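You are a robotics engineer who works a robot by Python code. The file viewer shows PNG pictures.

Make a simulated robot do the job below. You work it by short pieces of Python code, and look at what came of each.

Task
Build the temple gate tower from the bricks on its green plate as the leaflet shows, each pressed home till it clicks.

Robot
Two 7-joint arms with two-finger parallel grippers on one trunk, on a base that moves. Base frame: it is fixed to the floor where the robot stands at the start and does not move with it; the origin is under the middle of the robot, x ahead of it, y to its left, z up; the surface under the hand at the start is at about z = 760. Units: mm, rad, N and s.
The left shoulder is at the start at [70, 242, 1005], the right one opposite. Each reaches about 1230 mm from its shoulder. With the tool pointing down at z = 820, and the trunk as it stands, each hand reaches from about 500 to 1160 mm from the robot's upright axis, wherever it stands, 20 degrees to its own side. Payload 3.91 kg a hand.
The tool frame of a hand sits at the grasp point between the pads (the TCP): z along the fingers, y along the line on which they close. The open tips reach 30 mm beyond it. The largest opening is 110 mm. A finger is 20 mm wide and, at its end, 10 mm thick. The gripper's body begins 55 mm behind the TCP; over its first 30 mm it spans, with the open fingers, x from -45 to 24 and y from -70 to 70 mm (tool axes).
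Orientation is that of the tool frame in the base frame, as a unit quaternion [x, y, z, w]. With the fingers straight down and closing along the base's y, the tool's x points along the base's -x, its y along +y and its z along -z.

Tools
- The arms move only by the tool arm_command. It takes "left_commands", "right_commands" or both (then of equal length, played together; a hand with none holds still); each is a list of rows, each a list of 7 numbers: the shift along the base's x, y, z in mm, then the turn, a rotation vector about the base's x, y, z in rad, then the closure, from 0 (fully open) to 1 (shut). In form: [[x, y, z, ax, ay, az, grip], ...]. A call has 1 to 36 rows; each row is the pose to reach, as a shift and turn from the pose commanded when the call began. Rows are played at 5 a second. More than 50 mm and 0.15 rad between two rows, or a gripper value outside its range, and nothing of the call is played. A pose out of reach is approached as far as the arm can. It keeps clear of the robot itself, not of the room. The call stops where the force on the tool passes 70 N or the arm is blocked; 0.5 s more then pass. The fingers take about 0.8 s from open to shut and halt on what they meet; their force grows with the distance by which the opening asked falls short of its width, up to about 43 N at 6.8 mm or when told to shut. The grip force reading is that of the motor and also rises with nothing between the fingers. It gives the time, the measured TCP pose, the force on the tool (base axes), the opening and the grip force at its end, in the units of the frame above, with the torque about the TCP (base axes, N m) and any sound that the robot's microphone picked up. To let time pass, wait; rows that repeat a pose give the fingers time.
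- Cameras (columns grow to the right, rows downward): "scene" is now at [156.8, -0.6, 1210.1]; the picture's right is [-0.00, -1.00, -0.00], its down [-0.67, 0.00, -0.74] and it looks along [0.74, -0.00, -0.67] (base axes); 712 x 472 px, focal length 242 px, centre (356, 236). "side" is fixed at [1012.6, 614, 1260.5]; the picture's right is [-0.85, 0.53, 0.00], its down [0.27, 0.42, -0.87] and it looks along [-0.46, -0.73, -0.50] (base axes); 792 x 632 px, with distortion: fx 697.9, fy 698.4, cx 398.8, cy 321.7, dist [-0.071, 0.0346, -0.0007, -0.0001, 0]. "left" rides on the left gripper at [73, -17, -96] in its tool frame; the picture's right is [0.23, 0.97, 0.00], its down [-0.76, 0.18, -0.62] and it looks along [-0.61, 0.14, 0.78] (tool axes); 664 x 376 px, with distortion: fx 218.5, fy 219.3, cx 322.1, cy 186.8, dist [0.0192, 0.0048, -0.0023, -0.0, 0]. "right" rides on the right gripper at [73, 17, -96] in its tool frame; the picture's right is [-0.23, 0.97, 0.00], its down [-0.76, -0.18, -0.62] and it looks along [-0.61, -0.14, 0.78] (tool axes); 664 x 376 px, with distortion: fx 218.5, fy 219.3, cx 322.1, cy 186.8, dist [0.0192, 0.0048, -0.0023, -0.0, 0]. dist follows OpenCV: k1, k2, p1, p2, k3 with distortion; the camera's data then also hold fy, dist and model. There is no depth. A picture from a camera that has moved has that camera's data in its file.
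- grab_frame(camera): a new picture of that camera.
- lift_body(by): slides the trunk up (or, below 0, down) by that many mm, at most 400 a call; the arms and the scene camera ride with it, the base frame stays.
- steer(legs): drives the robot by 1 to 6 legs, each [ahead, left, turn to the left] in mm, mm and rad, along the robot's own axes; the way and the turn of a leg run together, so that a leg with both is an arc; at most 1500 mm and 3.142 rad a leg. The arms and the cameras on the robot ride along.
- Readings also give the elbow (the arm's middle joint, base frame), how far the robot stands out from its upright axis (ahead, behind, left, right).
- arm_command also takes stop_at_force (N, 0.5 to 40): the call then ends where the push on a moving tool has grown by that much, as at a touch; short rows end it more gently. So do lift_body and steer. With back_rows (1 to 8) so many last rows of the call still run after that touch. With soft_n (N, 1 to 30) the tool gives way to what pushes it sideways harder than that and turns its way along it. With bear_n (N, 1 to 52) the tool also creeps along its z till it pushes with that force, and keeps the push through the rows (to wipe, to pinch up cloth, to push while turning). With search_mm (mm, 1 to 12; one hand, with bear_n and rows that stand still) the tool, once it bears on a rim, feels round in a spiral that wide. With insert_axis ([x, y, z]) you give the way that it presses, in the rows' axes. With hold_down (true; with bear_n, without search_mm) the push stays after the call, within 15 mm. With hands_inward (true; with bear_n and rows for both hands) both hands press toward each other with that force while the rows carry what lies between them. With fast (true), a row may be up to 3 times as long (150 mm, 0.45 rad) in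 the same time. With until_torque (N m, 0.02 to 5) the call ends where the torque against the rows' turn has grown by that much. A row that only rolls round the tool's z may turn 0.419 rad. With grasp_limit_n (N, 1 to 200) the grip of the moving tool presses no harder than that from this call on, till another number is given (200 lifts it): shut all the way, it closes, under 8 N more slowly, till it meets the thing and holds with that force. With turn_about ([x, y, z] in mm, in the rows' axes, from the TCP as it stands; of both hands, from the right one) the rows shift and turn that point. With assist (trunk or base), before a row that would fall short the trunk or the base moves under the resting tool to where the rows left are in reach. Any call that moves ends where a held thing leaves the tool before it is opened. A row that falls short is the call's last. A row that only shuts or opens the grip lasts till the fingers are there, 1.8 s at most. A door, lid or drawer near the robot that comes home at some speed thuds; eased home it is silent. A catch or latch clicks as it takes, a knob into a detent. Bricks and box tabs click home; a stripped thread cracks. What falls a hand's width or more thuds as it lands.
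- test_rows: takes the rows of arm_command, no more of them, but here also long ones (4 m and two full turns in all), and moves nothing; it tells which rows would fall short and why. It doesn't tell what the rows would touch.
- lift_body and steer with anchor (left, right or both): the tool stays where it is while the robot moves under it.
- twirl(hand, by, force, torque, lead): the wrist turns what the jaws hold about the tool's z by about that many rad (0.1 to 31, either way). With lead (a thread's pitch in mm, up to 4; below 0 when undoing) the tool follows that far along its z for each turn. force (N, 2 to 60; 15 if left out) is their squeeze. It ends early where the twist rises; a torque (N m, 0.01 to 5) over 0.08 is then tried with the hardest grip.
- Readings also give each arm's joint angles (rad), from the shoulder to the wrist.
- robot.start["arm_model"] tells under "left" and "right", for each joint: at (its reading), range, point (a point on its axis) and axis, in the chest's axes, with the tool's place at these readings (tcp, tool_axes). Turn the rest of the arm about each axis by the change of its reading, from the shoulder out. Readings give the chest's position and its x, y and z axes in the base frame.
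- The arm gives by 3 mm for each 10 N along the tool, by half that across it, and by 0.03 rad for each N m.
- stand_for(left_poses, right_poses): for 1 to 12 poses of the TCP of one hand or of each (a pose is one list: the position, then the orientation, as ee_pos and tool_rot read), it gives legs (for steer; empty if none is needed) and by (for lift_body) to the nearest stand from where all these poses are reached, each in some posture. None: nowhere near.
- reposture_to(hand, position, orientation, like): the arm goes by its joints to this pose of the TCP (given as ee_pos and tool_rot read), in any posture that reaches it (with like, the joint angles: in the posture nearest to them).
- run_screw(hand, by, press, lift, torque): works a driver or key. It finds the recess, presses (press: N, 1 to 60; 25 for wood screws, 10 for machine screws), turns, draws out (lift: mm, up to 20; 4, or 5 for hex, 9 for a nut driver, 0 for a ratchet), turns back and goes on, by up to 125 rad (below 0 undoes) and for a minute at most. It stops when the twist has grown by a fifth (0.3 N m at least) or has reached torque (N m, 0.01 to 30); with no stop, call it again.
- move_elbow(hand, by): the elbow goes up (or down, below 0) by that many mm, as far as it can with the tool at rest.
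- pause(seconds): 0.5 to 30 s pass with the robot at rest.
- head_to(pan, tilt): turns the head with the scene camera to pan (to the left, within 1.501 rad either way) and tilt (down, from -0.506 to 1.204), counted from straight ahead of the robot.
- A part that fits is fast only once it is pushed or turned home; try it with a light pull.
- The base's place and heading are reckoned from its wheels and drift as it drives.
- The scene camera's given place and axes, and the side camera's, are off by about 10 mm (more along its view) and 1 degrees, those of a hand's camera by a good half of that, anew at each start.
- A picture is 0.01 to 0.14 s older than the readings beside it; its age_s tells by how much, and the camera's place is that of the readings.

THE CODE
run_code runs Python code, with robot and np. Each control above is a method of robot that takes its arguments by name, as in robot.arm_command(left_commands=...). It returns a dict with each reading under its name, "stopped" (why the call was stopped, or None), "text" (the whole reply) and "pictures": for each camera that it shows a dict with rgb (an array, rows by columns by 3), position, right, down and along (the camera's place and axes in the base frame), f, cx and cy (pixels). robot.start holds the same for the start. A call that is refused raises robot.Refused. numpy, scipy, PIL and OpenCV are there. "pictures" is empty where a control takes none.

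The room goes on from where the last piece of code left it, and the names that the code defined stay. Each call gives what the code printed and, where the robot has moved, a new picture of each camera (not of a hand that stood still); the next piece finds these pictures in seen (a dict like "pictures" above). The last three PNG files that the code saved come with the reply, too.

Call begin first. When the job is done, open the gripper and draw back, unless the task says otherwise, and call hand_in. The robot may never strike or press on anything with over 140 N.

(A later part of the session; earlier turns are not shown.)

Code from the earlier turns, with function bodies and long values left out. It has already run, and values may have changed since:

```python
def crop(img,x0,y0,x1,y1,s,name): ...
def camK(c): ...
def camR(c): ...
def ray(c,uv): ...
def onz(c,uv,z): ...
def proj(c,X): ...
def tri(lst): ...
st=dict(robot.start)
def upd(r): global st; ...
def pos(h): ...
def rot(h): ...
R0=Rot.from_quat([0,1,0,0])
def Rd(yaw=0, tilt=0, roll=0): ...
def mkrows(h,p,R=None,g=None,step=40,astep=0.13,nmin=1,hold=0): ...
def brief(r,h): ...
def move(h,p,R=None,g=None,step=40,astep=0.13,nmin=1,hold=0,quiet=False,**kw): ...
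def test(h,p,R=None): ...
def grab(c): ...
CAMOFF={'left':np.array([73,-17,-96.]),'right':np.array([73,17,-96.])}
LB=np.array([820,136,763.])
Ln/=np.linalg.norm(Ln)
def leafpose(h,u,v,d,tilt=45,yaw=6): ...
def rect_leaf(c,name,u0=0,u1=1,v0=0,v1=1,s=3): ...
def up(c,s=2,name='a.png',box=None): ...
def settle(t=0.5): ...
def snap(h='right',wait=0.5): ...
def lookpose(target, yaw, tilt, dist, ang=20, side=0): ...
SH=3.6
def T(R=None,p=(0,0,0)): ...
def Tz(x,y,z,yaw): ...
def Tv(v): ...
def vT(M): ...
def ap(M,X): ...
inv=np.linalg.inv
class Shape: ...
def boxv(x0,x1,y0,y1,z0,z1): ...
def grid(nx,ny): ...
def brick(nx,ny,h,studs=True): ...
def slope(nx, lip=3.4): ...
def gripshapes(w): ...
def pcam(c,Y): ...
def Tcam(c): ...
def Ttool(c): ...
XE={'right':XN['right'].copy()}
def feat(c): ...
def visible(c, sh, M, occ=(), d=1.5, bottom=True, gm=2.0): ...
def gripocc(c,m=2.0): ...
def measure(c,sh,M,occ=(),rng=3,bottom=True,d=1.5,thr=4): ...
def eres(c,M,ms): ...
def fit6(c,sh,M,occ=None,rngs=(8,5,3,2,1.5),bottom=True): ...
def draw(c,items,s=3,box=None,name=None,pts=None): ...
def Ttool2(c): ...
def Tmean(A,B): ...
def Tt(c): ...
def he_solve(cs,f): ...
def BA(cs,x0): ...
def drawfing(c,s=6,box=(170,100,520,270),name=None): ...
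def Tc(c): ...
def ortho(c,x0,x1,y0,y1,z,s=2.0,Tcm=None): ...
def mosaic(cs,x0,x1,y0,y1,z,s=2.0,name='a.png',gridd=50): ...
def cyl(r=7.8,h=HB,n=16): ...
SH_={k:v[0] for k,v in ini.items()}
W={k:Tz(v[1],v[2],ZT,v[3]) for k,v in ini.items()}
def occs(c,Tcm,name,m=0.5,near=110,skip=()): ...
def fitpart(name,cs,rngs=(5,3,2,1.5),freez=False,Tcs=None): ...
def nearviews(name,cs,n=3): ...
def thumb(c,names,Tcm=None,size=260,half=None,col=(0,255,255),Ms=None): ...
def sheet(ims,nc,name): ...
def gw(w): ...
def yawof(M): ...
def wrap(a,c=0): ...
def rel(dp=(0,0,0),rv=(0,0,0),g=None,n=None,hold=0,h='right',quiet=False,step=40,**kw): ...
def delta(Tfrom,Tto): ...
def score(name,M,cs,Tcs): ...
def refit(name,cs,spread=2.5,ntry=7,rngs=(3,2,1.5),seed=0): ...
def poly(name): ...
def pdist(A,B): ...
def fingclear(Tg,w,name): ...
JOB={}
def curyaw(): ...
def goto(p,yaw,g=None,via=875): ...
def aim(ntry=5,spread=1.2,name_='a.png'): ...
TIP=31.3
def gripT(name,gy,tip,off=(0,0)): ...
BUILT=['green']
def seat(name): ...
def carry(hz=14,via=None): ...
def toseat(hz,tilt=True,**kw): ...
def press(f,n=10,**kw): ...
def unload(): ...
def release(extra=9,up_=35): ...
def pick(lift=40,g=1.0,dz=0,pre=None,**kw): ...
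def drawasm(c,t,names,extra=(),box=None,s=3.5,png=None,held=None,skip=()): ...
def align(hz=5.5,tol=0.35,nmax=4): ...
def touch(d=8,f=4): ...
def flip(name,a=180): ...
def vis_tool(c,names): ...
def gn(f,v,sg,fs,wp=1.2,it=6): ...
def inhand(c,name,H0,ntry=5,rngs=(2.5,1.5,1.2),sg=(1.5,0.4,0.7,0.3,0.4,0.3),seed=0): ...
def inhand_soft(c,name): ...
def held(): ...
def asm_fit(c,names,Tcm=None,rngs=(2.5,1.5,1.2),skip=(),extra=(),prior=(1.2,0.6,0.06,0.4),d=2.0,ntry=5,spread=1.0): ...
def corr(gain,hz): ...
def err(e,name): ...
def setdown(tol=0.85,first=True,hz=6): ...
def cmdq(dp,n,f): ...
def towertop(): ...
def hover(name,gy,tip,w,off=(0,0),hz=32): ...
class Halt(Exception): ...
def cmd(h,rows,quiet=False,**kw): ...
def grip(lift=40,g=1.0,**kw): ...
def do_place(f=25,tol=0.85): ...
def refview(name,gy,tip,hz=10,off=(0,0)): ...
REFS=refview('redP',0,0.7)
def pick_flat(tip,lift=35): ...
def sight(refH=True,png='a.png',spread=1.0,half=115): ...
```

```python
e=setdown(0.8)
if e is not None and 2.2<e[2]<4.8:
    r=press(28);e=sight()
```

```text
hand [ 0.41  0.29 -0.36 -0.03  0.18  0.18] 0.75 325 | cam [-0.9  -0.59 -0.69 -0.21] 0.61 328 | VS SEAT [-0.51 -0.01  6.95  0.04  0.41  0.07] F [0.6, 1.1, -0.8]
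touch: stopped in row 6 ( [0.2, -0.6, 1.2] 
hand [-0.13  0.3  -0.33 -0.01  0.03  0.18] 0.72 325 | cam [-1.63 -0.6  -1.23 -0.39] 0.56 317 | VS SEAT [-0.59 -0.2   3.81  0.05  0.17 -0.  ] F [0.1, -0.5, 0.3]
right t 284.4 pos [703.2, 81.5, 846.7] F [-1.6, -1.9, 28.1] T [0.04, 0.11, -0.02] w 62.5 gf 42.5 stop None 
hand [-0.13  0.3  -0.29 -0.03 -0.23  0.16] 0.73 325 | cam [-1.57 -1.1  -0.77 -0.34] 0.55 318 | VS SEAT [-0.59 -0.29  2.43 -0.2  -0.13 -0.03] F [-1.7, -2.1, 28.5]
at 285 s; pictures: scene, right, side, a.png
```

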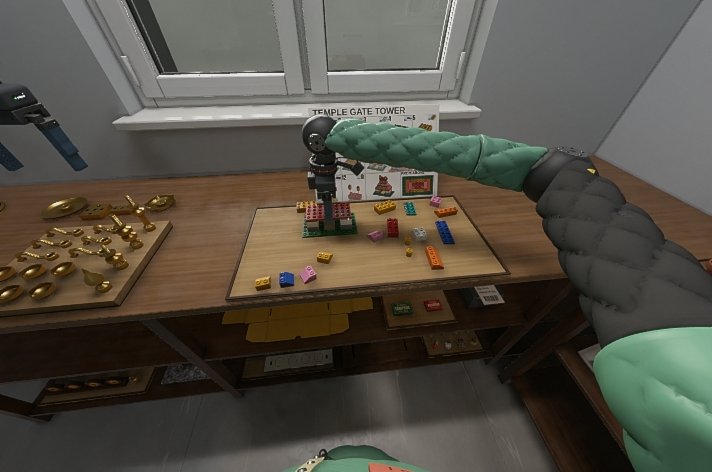

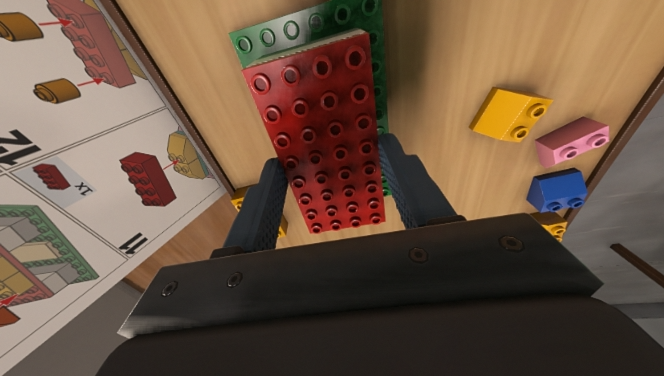

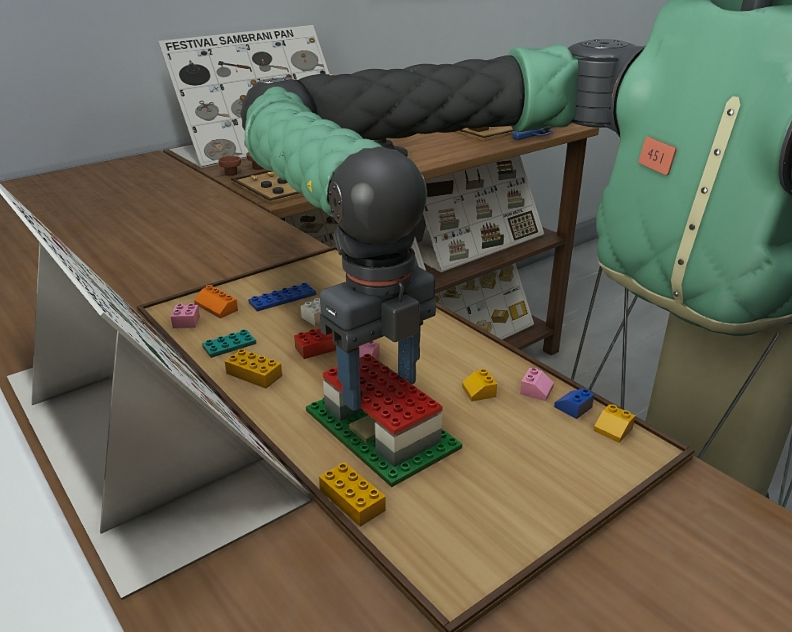

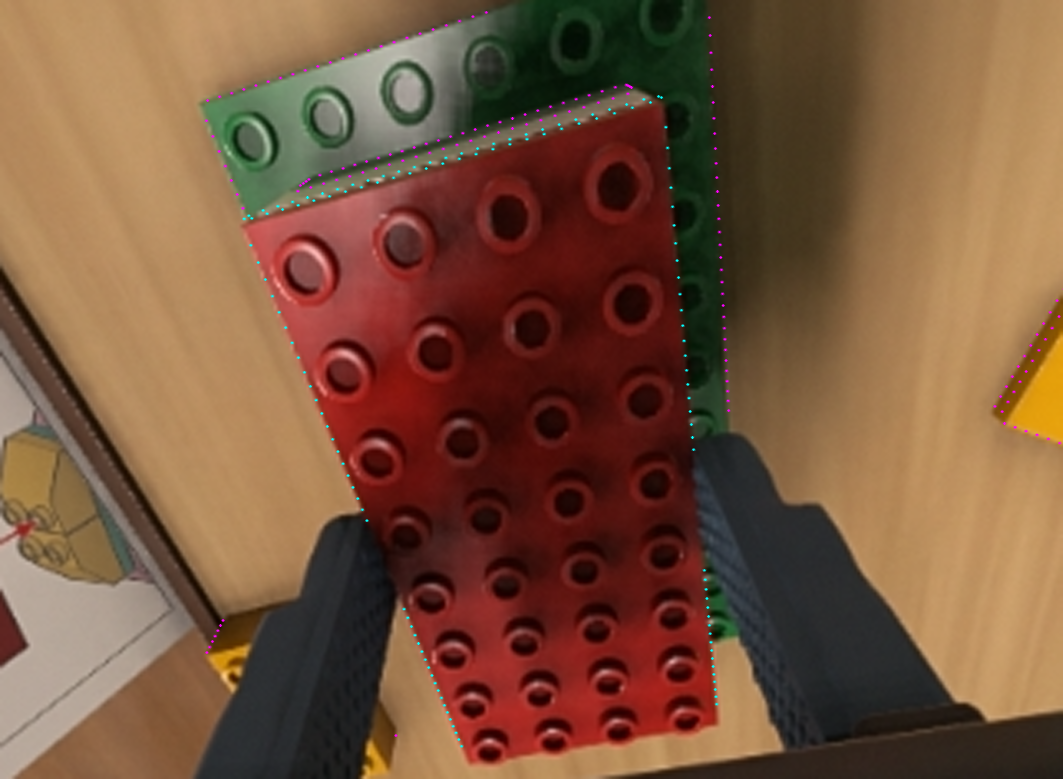

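```python
r=press(42,n=12);e=sight()
```

```text
right t 287.6 pos [702.9, 80.7, 840.9] F [-2.7, -3.3, 40.0] T [-0.1, 0.13, 0.04] w 62.9 gf 43.4 stop None SOUND ['click']
hand [-0.28  0.28  2.62 -0.18 -0.22  0.02] 0.63 319 | cam [-1.45 -0.31 -0.16 -0.44] 0.58 287 | VS SEAT [-0.63 -0.28 -0.73 -0.38  0.03 -0.13] F [-3.3, -3.2, 39.7]
at 288 s; pictures: scene, right, side, a.png
```

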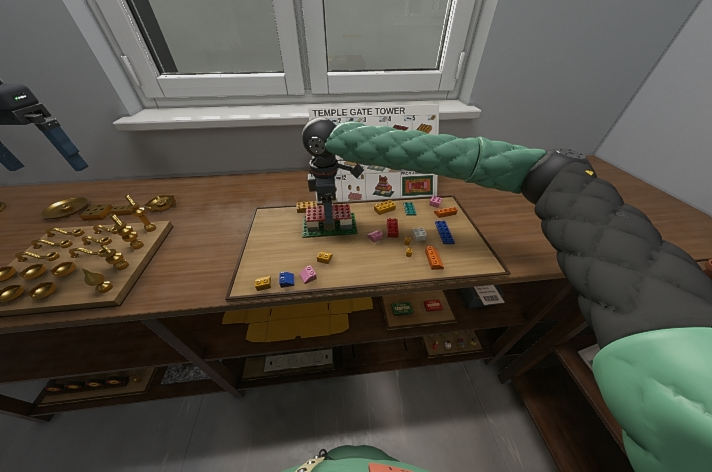

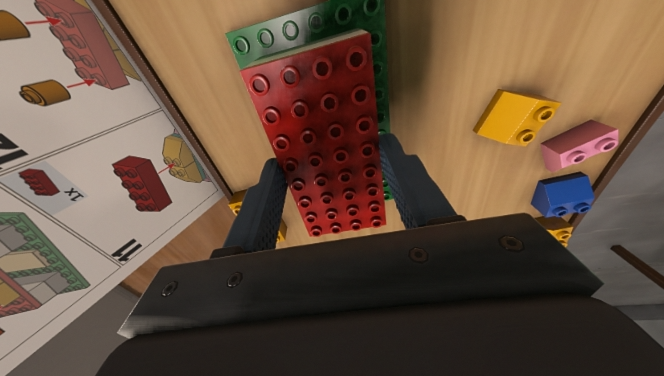

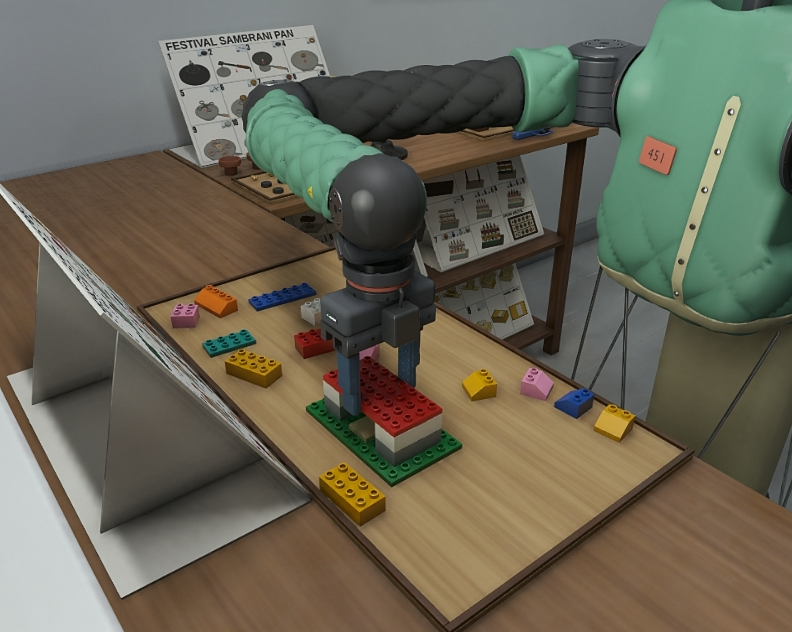

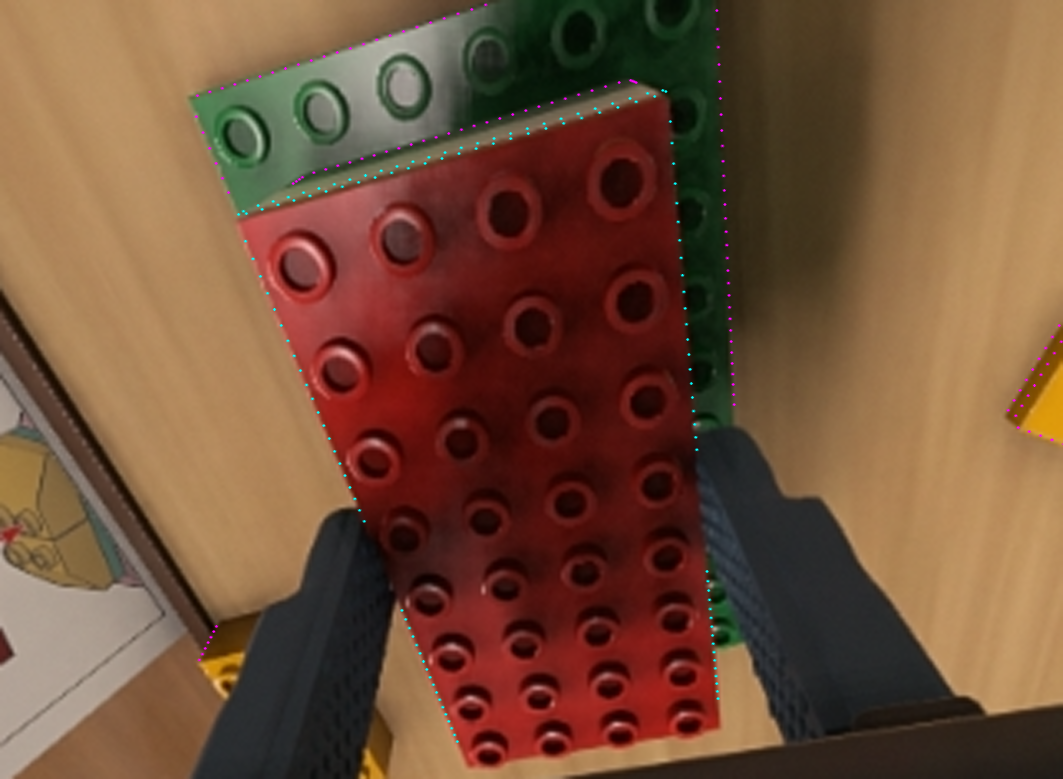

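```python
release(up_=25)
def poke(x,y,ztop,f=28,yaw=None,w=8):
    # press with the fingertips at (x,y) of the plate frame on a surface ztop above the tray
    p=ap(W['green'],[[x,y,ztop+TIP+8]])[0]
    goto(p,curyaw() if yaw is None else yaw,gw(w),p[2])
    cmdq([0,0,-12],12,3.5)
    c=snap();t=asm_fit(c,BUILT)[1]@inv(XE['right']);q=ap(inv(W['green']),[t[:3,3]])[0];z0=q[2]-TIP-ztop
    r=press(f)
    c=snap();t=asm_fit(c,BUILT)[1]@inv(XE['right']);q=ap(inv(W['green']),[t[:3,3]])[0]
    print('poke at',q[:2],'tip above nominal: before %.2f after %.2f'%(z0,q[2]-TIP-ztop),r.get('heard'))
    rel([0,0,f/2.2+10],n=4,quiet=True)
poke(0,48,51.2+SH)
poke(0,-48,51.2+SH)
```

```text
unloaded 2.7
right t 293.9 pos [702.6, 80.0, 864.9] F [-0.2, 0.4, -0.2] T [-0.02, 0.01, -0.01] w 71.6 gf 0.0 stop None 
touch: stopped in row 10  [0.3, 0.3, 0.6] 
right t 301.1 pos [696.2, 127.3, 853.6] F [-1.8, -2.6, 26.6] T [-0.09, 0.03, -0.02] w 8.0 gf 0.0 stop None 
poke at [-2.48 46.54] tip above nominal: before 0.69 after 0.63 None
touch: stopped in row 11  [0.3, 0.5, 2.3] 
right t 309.8 pos [706.1, 32.8, 853.6] F [-1.8, -0.7, 28.3] T [-0.09, 0.0, 0.03] w 8.0 gf 0.1 stop None 
poke at [ -2.4  -48.97] tip above nominal: before 0.64 after 0.69 None
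at 312 s; pictures: scene, right, side
```

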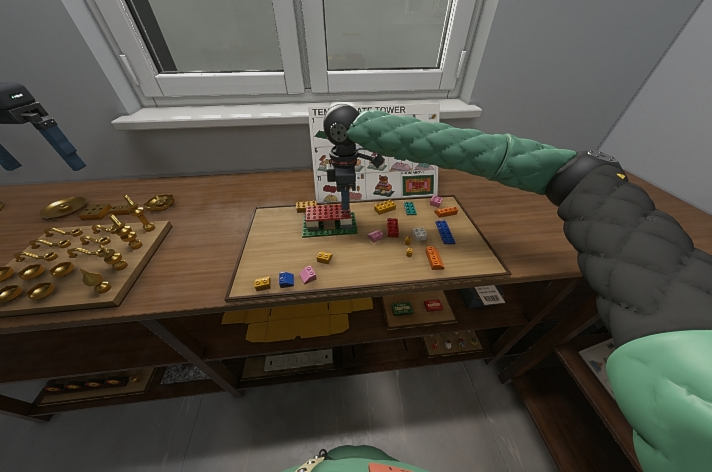

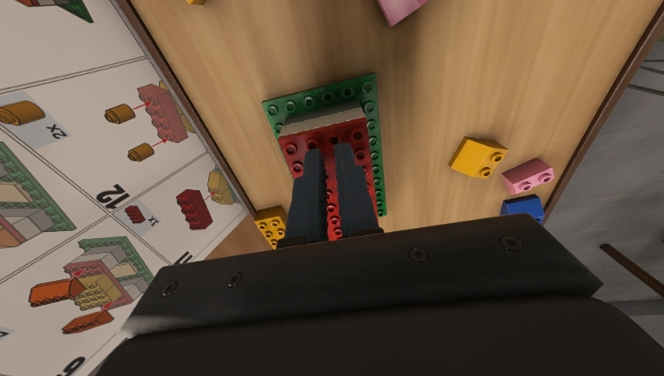

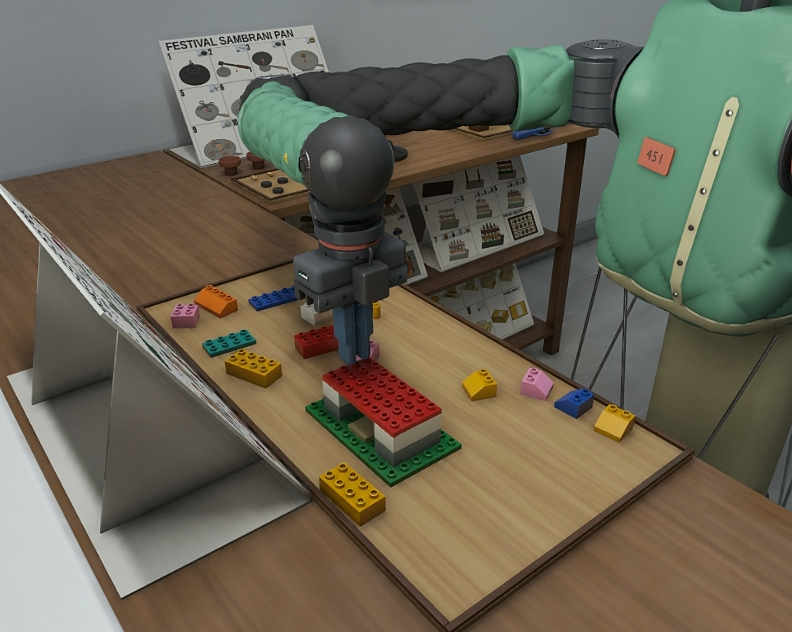

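```python
def settower(G):
    W['green']=G
    for k in BUILT[1:]: W[k]=seat(k)
def retower(cs):
    vs=[]
    for c in cs:
        t=asm_fit(c,BUILT,spread=1.5,prior=(3,0.6,0.06,1.0))[1]
        D=Tc(c)@inv(t);vs.append(vT(inv(W['green'])@D@W['green']))
    v=np.mean(vs,0);settower(W['green']@Tz(v[0],v[1],0,v[5]));print('tower moved',np.array(vs)[:,[0,1,2,5]].round(2).tolist(),'->',vT(W['green'])[[0,1,5]])
def partz(c,t,names):
    for k in names:
        v=np.zeros(3)
        for rg in(2,1.5,1.2):
            Mf=lambda v:inv(t)@W[k]@Tv(np.r_[0,0,v[0],v[1],v[2],0])
            ms=measure(c,SH_[k],Mf(v),occs(c,t,k,m=-0.3,near=140),rg,d=1.0)
            if len(ms[0])<10: break
            v=gn(lambda v:eres(c,Mf(v),ms),v,np.array([2,1,1.]),0.4,0.5)
        print('  ',k,'dz,rx,ry',v,len(ms[0]))
def frontview(zc,yaw=6,tilt=48,dist=175,ang=14,png='f.png',via=None):
    tgt=ap(W['green'],[[0,0,zc]])[0]
    p,R=lookpose(tgt,yaw,tilt,dist,ang)
    tips=R.apply([[x,y,31] for x in(-10,10) for y in(-65,65)])+p
    print('tcp',p,'tips in plate frame',ap(inv(W['green']),tips).round(0).tolist(),'cam',p+R.apply(CAMOFF['right']))
    return p,R
p,R=frontview(30,dist=215,tilt=50,ang=16)
```

```text
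tcp [626.66  65.68 878.26] tips in plate frame [[-46.0, -72.0, 99.0], [-46.0, 58.0, 99.0], [-59.0, -72.0, 84.0], [-59.0, 58.0, 84.0]] cam [505.08  69.99 884.05]
at 312 s; pictures: none, as the robot has not moved
```

```python
goto(np.array([660,70,900.]),6,0.0,900)
c1=snap()
move('right',p,R,quiet=True)
c2=snap()
retower([c1,c2])
for c in (c1,c2):
    sc,t,v,n=asm_fit(c,BUILT);print(v,sc/n,n);partz(c,t,BUILT)
_=drawasm(c2,t,BUILT,box=(200,20,460,170),s=5,png='a.png')
_=up(c2,5,'b.png',(200,20,460,170))
```

```text
tower moved [[2.87, 1.15, 0.59, 0.21], [2.5, 0.73, 1.15, 0.3]] -> [704.03  81.8    6.37]
[-0.13 -0.26 -0.57 -0.01  0.01  0.03] 0.6471314053404648 644
   green dz,rx,ry [ 0.2  -0.01 -0.26] 384
   greyA dz,rx,ry [ 0.26 -0.11 -0.05] 101
   greyB dz,rx,ry [ 0.39  0.56 -0.35] 111
   tile dz,rx,ry [-0.46  0.15 -0.49] 73
   whiteA dz,rx,ry [ 0.14 -0.1   0.37] 96
   whiteB dz,rx,ry [-0.03  0.38  0.69] 97
   redP dz,rx,ry [ 0.07 -0.26 -0.14] 417
[ 0.2   0.36 -1.01 -0.01  0.04 -0.03] 0.6070078186268719 751
   green dz,rx,ry [-0.19  0.04  0.11] 417
   greyA dz,rx,ry [ 0.42 -0.45 -0.26] 176
   greyB dz,rx,ry [ 0.52  0.32 -0.33] 172
   tile dz,rx,ry [ 0.81 -0.32 -2.03] 187
   whiteA dz,rx,ry [ 0.52 -0.05 -0.61] 130
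   whiteB dz,rx,ry [ 0.58  0.03 -0.59] 131
   redP dz,rx,ry [ 0.07 -0.13 -0.05] 371
at 319 s; pictures: scene, right, side, a.png, b.png
```

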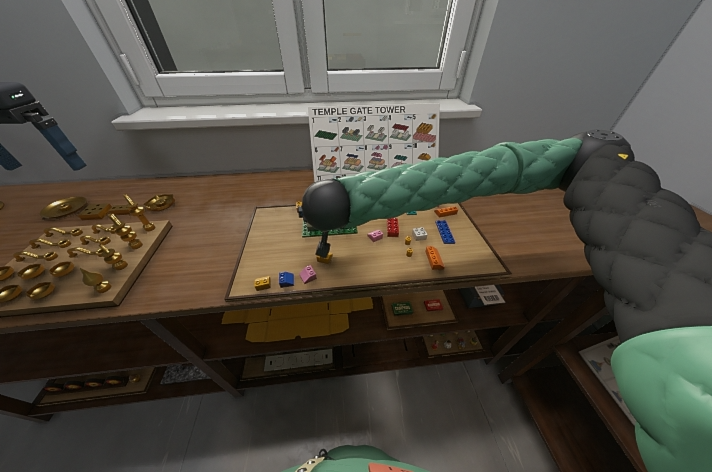

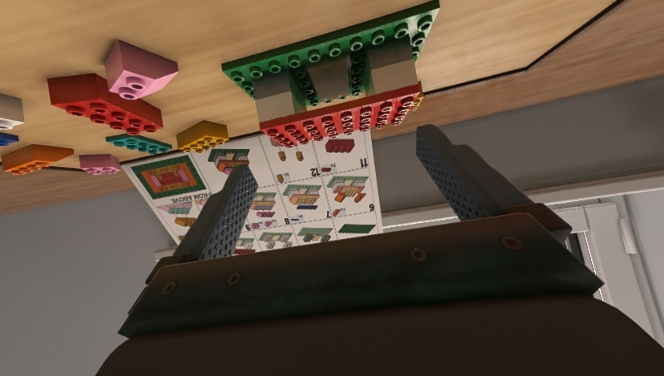

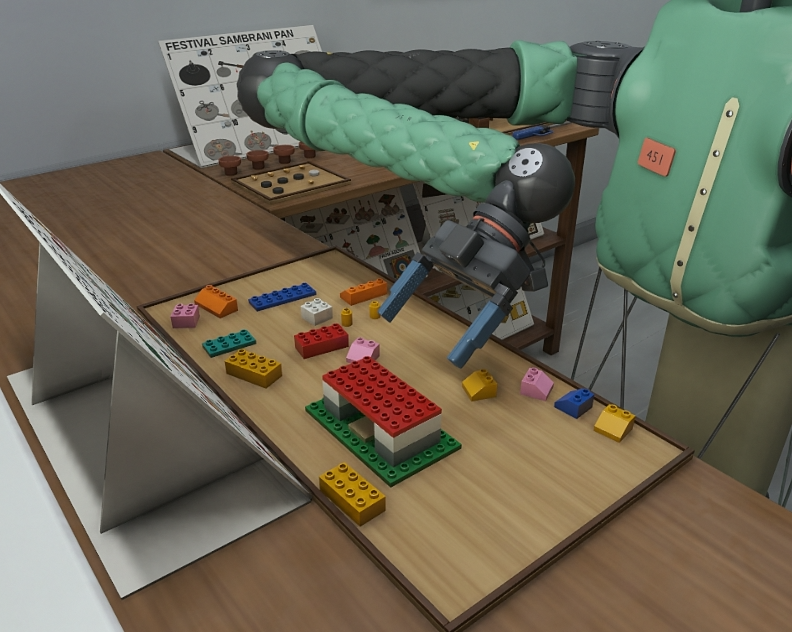

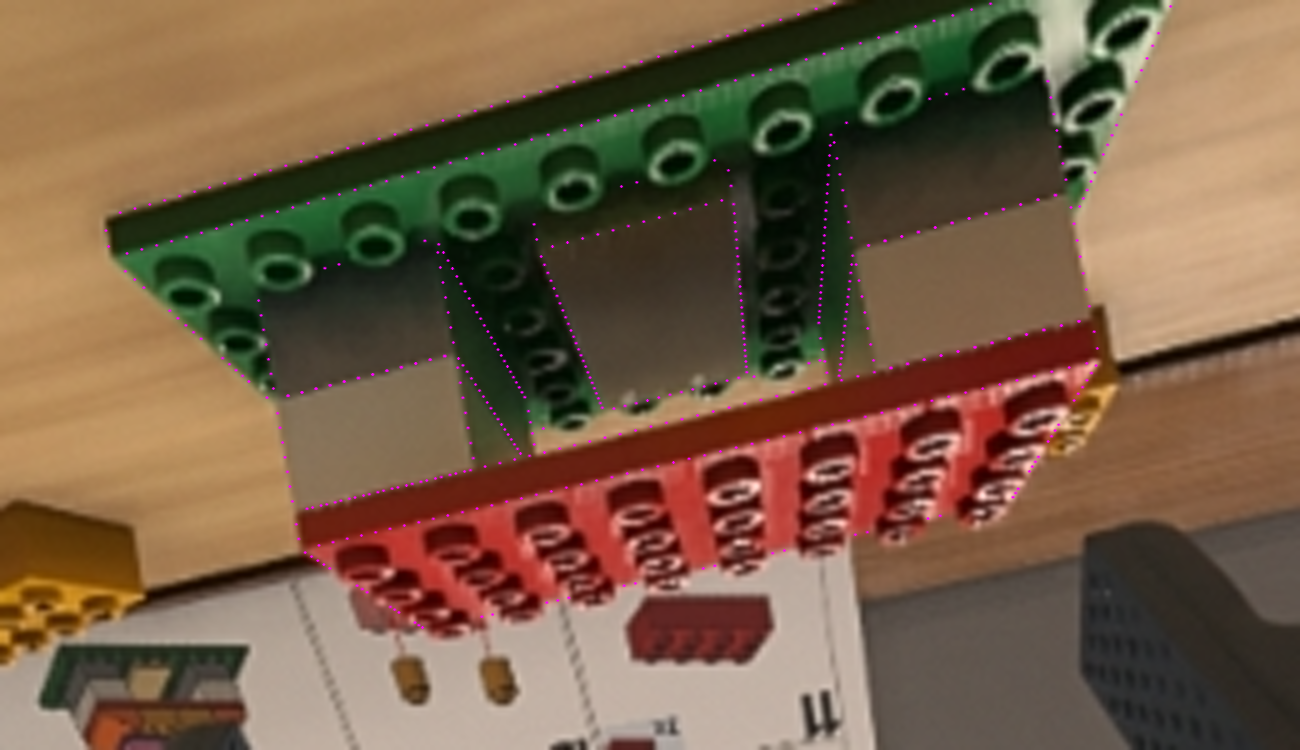

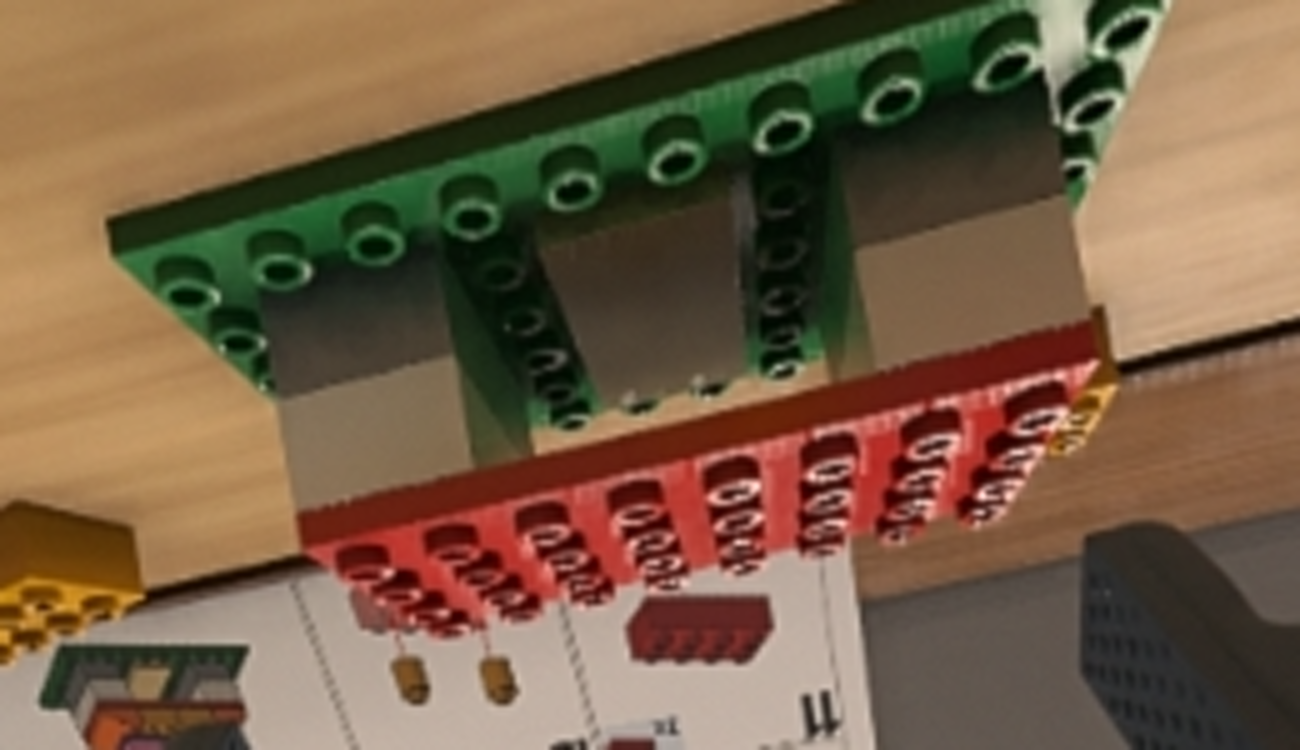

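```python
move('right',[660,70,905],Rd(6),quiet=True)
REFS=[]
def bodyclear(Tg):
    # least distance from gripper body / camera / upper fingers to the tower and leaflet
    pts=[np.array([(x,y,z) for x in np.linspace(-48,27,6) for y in np.linspace(-75,75,9) for z in(-55,-85,-120)]),
         np.array([(x,y,z) for x in np.linspace(50,105,5) for y in np.linspace(-10,40,4) for z in(-72,-100,-130)]),
         np.array([(x,s*y,z) for x in(-12,12) for s in(1,-1) for y in(JOB['w']/2,JOB['w']/2+20) for z in np.linspace(-55,8,6)])]
    out=[]
    for Pn in pts:
        X=ap(Tg,Pn);d=1e9
        for k in BUILT:
            Y=ap(inv(W[k]),X);d=min(d,((Y@SH_[k].eq[:,:3].T+SH_[k].eq[:,3]).max(1)).min()-SH)
        out.append((round(float(d)),round(float(((X-LB)@Ln).min()))))
    return out
def hover(name,gy,tip,w,off=(0,0),hz=32):
    G=gripT(name,gy,tip,off);JOB.clear();JOB.update(name=name,G=G,w=w)
    Tg=W[name]@G;bc=bodyclear(Tg)
    print('tool yaw',round(wrap(yawof(W[name])+gy,60),1),'clear',fingclear(Tg,w,name),'body/cam/fingers (tower,leaflet)',bc)
    if min(min(b) for b in bc)<10: raise Halt('too near')
    goto(Tg[:3,3]+[0,0,hz],wrap(yawof(W[name])+gy,60),gw(w),towertop()+TIP+28)
def awayv(): return W['green'][:3,:3]@np.r_[JOB.get('away',(0,0)),0]
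def carry(hz=14):
    name=JOB['name'];Tg=seat(name)@inv(JOB['H'])
    via=towertop()+22+(Tg[2,3]-seat(name)[2,3])
    yaw=wrap(yawof(Tg[:3,:3]@R0.inv().as_matrix()),60)
    goto(Tg[:3,3]+[0,0,hz]+awayv()*2.0,yaw,None,via)
def corr(gain,hz,aw=0.0,**kw):
    name=JOB['name'];S_=seat(name);d=S_[:3,3]-JOB['cur'][:3,3]
    dy=-vT(inv(S_)@JOB['cur'])[5]*(0 if name.startswith('rnd') else 1)
    a=awayv();along=(d@a)*a;lat=(d-along)*gain+(along+a*aw)*max(gain,0.8 if a.any() else 0)
    return rel([lat[0],lat[1],d[2]+hz],[0,0,np.radians(dy*gain)],n=max(2,int(abs(d[2]+hz)/3)+1),quiet=True,**kw)
def setdown(tol=0.85,first=True,hz=6):
    name=JOB['name']
    if first:
        corr(0.9,hz);e=sight(png=None)
    for i in range(4):
        corr(0.55 if i==0 else 0.6,5.3,aw=0.15)
        r=cmdq([0,0,-6],9,3.5)
        e=sight()
        if err(e,name)<tol: return e
        print('off, lift and retry')
    return None
def do_place(f=25,tol=0.85,away=None):
    if away is None:
        carry();e=sight(png=None,spread=1.3)
        e=setdown(tol)
    else:
        JOB['away']=away
        carry(28);e=sight(png=None,spread=1.3)
        corr(0.9,25,aw=1.8);e=sight(png=None)
        r=corr(0.5,6.5,aw=1.6,stop_at_force=4)
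        if r['stopped']: raise Halt('met the neighbour')
        e=sight(png=None)
        e=setdown(tol,first=False)
    if e is None or not(2.2<e[2]<4.9): print('NOT ALIGNED / odd height'); return False
    r=press(f);e=sight()
    return 'click' in str(r.get('heard',''))
def release(extra=9,up_=35):
    name=JOB['name'];unload();w=st['right_grip_width']
    rel(g=gw(min(110,w+extra)),n=1,hold=1,quiet=True)
    r=rel([0,0,up_],n=5,quiet=True)
    W[name]=seat(name)
    if name not in BUILT: BUILT.append(name)
    c=snap();retower([c]);JOB['after']=c
flip('yelA')
hover('yelA',90,7.5,74)
aim()
if pick():
    print('clicked',do_place())
```

```text
tool yaw 8.9 clear [(28.3, 'green'), (30.4, 'green'), (45.0, 'greyA')] body/cam/fingers (tower,leaflet) [(39, 30), (56, 127), (22, 33)]
fit shift [-1.31  0.23  0.47] score 0.42 to go [  0.86   0.88 -32.46] [-0.28 -0.2   0.38] w 73.9
right t 327.4 pos [782.7, 162.2, 805.4] F [0.2, -0.1, 1.6] T [0.07, -0.03, 0.01] w 62.5 gf 43.0 stop None 
held [-0.11  0.28 -0.05 -0.22  0.01 -0.1 ] 0.46 205 w 62.5 gf 42.8
hand [-0.21  0.16  0.22 -0.09  0.01 -0.03] 0.59 206 | cam [ 0.43  0.67 -0.99  0.06] 0.84 207 | VS SEAT [ 0.78 -1.25 14.72  0.03  0.04 -0.13] F [-0.4, -0.2, 1.2]
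hand [-0.2   0.19  0.2  -0.01  0.02 -0.06] 0.56 206 | cam [ 1.16 -0.23  0.13  0.04] 0.79 196 | VS SEAT [-0.13 -0.14  6.44 -0.1  -0.07  0.17] F [-0.1, 0.4, -0.8]
touch: stopped in row 6 ( [-0.3, 0.0, 1.7] 
hand [-0.2   0.19  0.17  0.04  0.02 -0.07] 0.51 206 | cam [ 0.98  0.33 -0.72 -0.01] 0.73 191 | VS SEAT [ 0.11  0.22  3.43  0.05 -0.07  0.09] F [0.4, 1.6, 1.4]
right t 340.3 pos [702.1, 97.7, 857.2] F [-0.2, -0.4, 25.5] T [0.0, 0.17, 0.01] w 62.5 gf 43.5 stop None SOUND ['click']
hand [-0.21  0.18  0.18  0.14  0.03 -0.1 ] 0.51 206 | cam [ 0.55  0.05 -0.25 -0.05] 0.67 200 | VS SEAT [ 0.1   0.23  0.03  0.21 -0.06  0.09] F [-1.0, -1.0, 25.1]
clicked True
at 341 s; pictures: scene, right, side, h.png, a.png
```

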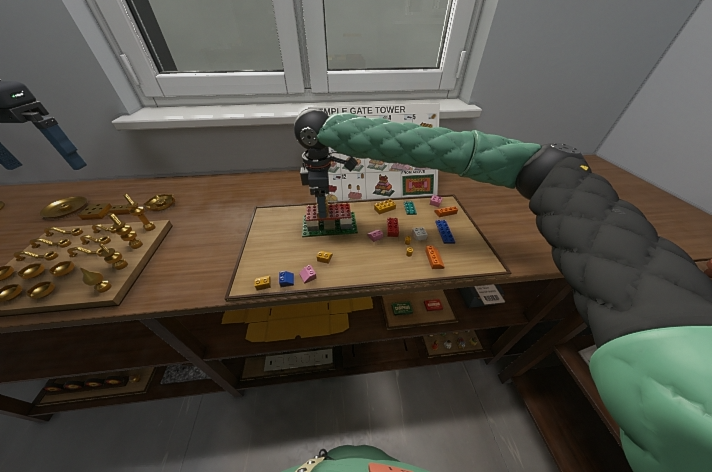

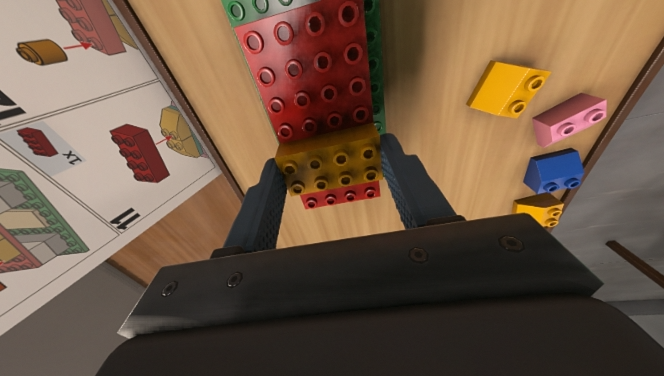

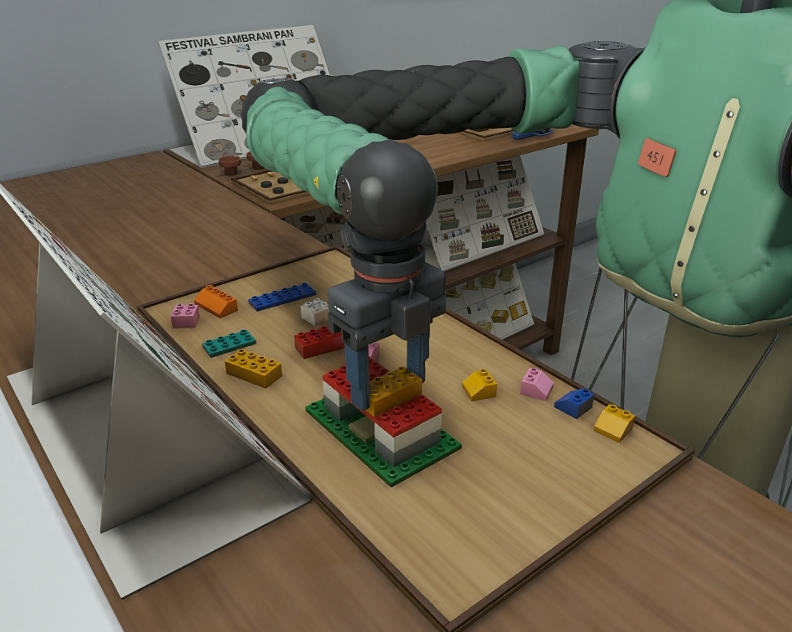

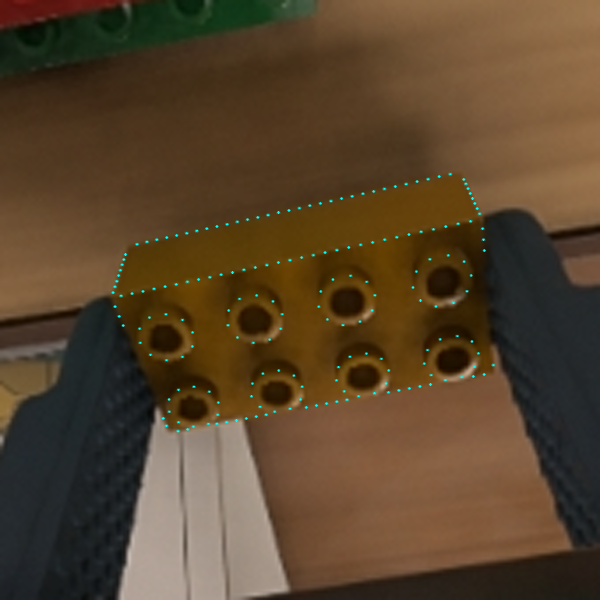

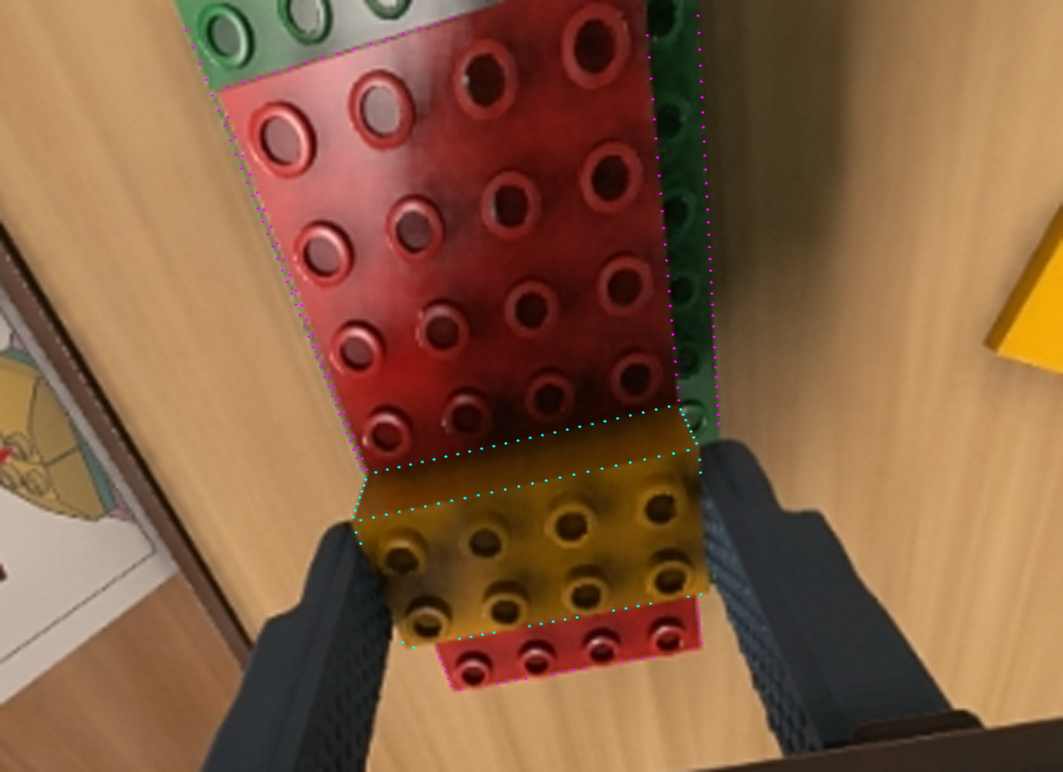

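```python
release()
hover('yelB',90,7.5,74)
aim()
if pick():
    print('clicked',do_place(away=(0,-1)))
```

```text
unloaded 1.4
tower moved [[-1.0, -0.7, 0.13, 0.12]] -> [703.11  81.     6.49]
tool yaw 27.9 clear [(17.3, 'teal'), (48.8, 'red'), (51.8, 'green')] body/cam/fingers (tower,leaflet) [(39, 39), (95, 148), (40, 45)]
fit shift [0.35 0.87 0.04] score 0.45 to go [ -0.26   0.22 -31.18] [ 0.2   0.11 -0.23] w 74.6
right t 354.4 pos [781.9, -91.8, 805.3] F [-0.9, 0.2, 1.0] T [0.01, 0.01, -0.01] w 62.4 gf 43.3 stop None 
held [-0.12 -0.02  0.01 -0.24 -0.07  0.09] 0.72 206 w 62.4 gf 42.9
hand [-0.12 -0.07  0.07 -0.15 -0.04  0.14] 0.52 206 | cam [ 0.06 -0.17 -0.43  0.04] 0.64 420 | VS SEAT [ 0.23 -3.76 28.6  -0.36  0.17  0.13] F [0.0, -0.8, 0.3]
hand [-0.16 -0.11  0.07 -0.17 -0.02  0.11] 0.52 206 | cam [-0.15 -0.61  0.11  0.04] 0.65 421 | VS SEAT [ 0.22 -2.04 24.79 -0.35  0.14  0.1 ] F [0.0, 0.3, 0.2]
hand [-0.19 -0.15  0.27  0.02 -0.08  0.14] 0.49 206 | cam [ 0.6   0.99 -0.62  0.05] 0.62 372 | VS SEAT [-0.   -1.45  6.72 -0.11  0.1   0.15] F [-0.2, 0.3, 0.7]
touch: stopped in row 7 ( [0.2, 0.4, 1.4] 
hand [-0.19 -0.13  0.18  0.13 -0.08  0.13] 0.45 207 | cam [ 0.44  0.37 -0.61  0.11] 0.57 357 | VS SEAT [ 0.13  0.04  3.7   0.09  0.06 -0.14] F [0.8, 0.4, 1.9]
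right t 369.6 pos [704.9, 65.2, 857.0] F [-1.2, -1.8, 25.1] T [0.02, 0.18, 0.11] w 62.4 gf 42.6 stop None SOUND ['click']
hand [-0.2  -0.2  -0.21  0.   -0.08  0.06] 0.47 206 | cam [0.9  0.07 0.29 0.14] 0.54 375 | VS SEAT [ 0.14 -0.   -0.01  0.12  0.06 -0.22] F [0.2, -1.4, 24.3]
clicked True
at 370 s; pictures: scene, right, side, h.png, a.png
```

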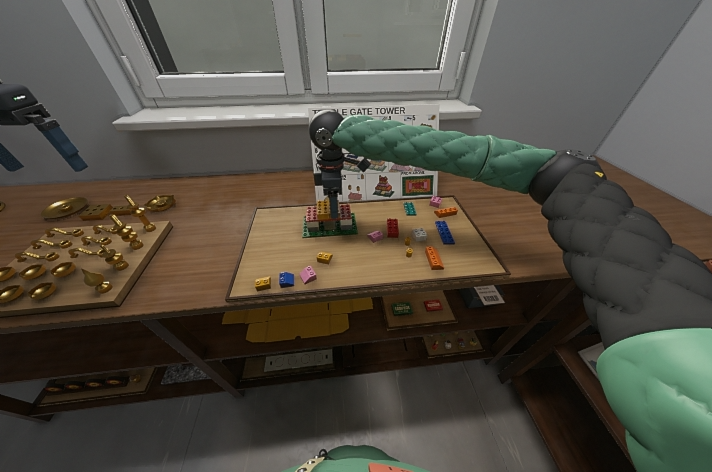

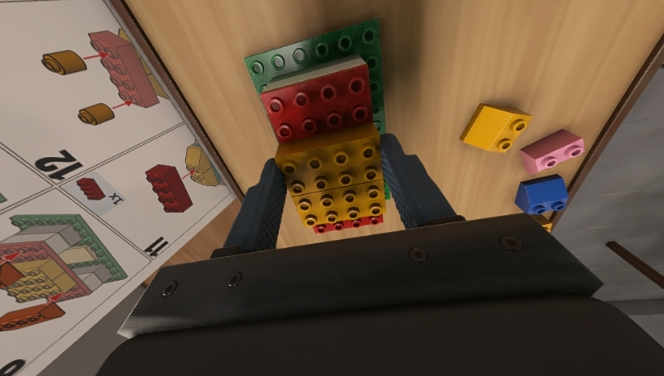

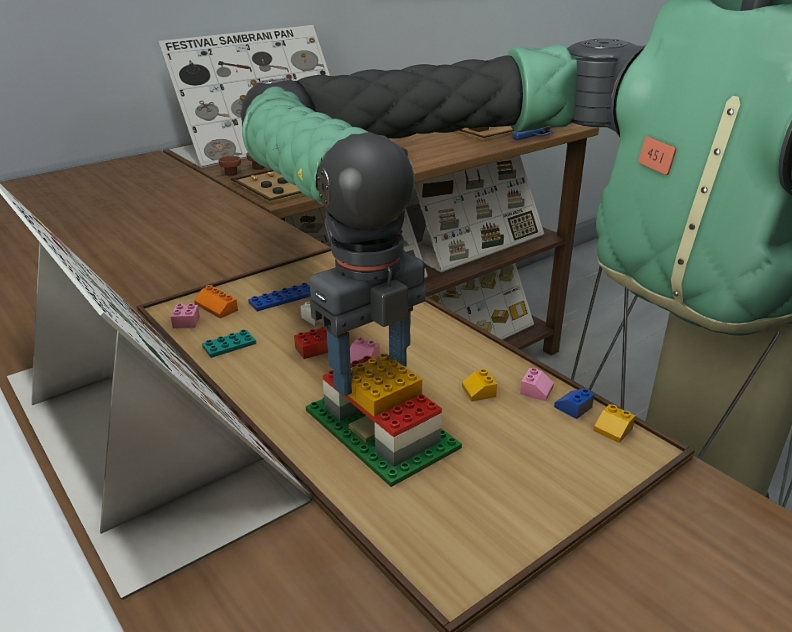

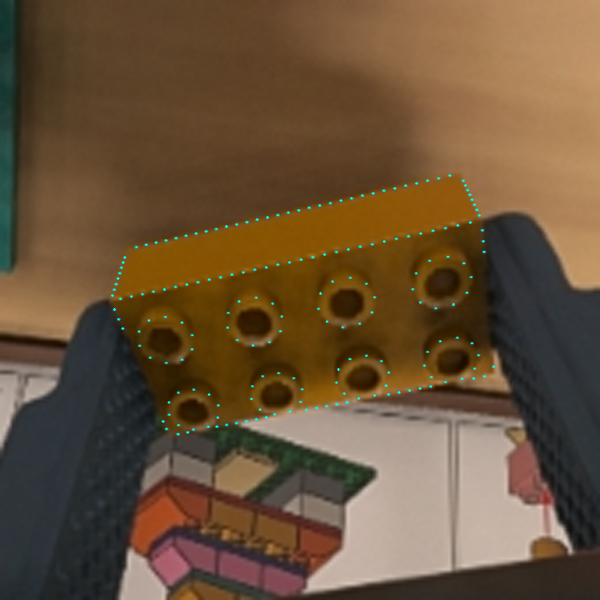

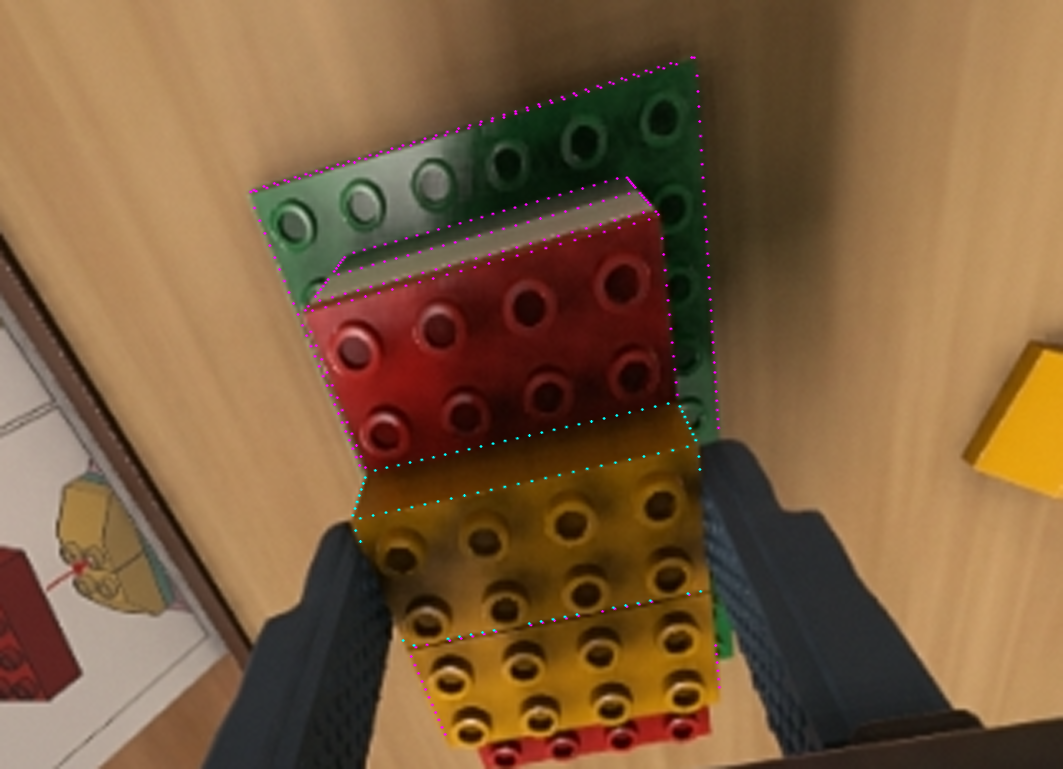

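```python
release()
hover('orA',90,4,74,off=(0,-2),hz=34)
aim()
if pick():
    print('clicked',do_place(away=(0,1)))
```

```text
unloaded -1.1
tower moved [[-1.17, -0.23, -0.32, -0.26]] -> [701.98  80.63   6.24]
tool yaw 15.7 clear [(20.5, 'blueP'), (38.6, 'pink'), (44.9, 'teal')] body/cam/fingers (tower,leaflet) [(205, 86), (255, 189), (228, 91)]
fit shift [-0.11  1.32  0.03] score 0.36 to go [  2.58   0.07 -34.52] [ 0.19  0.17 -0.13] w 74.4
right t 385.1 pos [764.1, -285.0, 801.3] F [-0.4, 0.1, 0.6] T [0.05, -0.01, -0.02] w 62.7 gf 43.1 stop None 
held [-0.13 -2.26  0.17 -0.24 -0.07 -0.05] 0.46 284 w 62.7 gf 43.2
hand [-0.17 -2.29  0.33 -0.06  0.01  0.02] 0.34 286 | cam [-1.01  1.27 -0.67 -0.12] 0.63 228 | VS SEAT [ 0.13  1.16 27.75  0.26  0.12  0.17] F [0.1, 0.1, -0.2]
hand [-0.18 -2.29  0.37 -0.03 -0.01  0.  ] 0.35 287 | cam [-1.1  -0.2  -0.23 -0.1 ] 0.65 223 | VS SEAT [-0.1   0.63 24.91  0.27  0.05  0.19] F [0.2, 0.0, 0.4]
hand [-0.21 -2.39  0.42  0.17 -0.01  0.01] 0.36 288 | cam [-0.88  0.28 -0.71 -0.12] 0.65 208 | VS SEAT [-0.24  1.15  6.54  0.45  0.13  0.11] F [0.0, -1.0, -0.9]
touch: stopped in row 5 ( [0.7, 0.2, 2.2] 
hand [-0.2  -2.55  0.64  0.03 -0.02 -0.  ] 0.36 286 | cam [-1.02  0.34 -0.34 -0.32] 0.66 213 | VS SEAT [ 0.09  0.02  3.73  0.33 -0.02 -0.06] F [1.4, 0.2, 2.7]
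right t 399.8 pos [698.3, 128.0, 853.0] F [0.1, -0.1, 24.3] T [-0.12, 0.13, -0.01] w 62.7 gf 43.2 stop None SOUND ['click']
hand [-0.12 -2.8   0.56  0.4  -0.05  0.03] 0.23 292 | cam [-1.79  0.36 -0.12 -0.28] 0.62 214 | VS SEAT [ 0.17 -0.08  0.23  0.56  0.06  0.03] F [-0.3, -0.5, 24.9]
clicked True
at 400 s; pictures: scene, right, side, h.png, a.png
```

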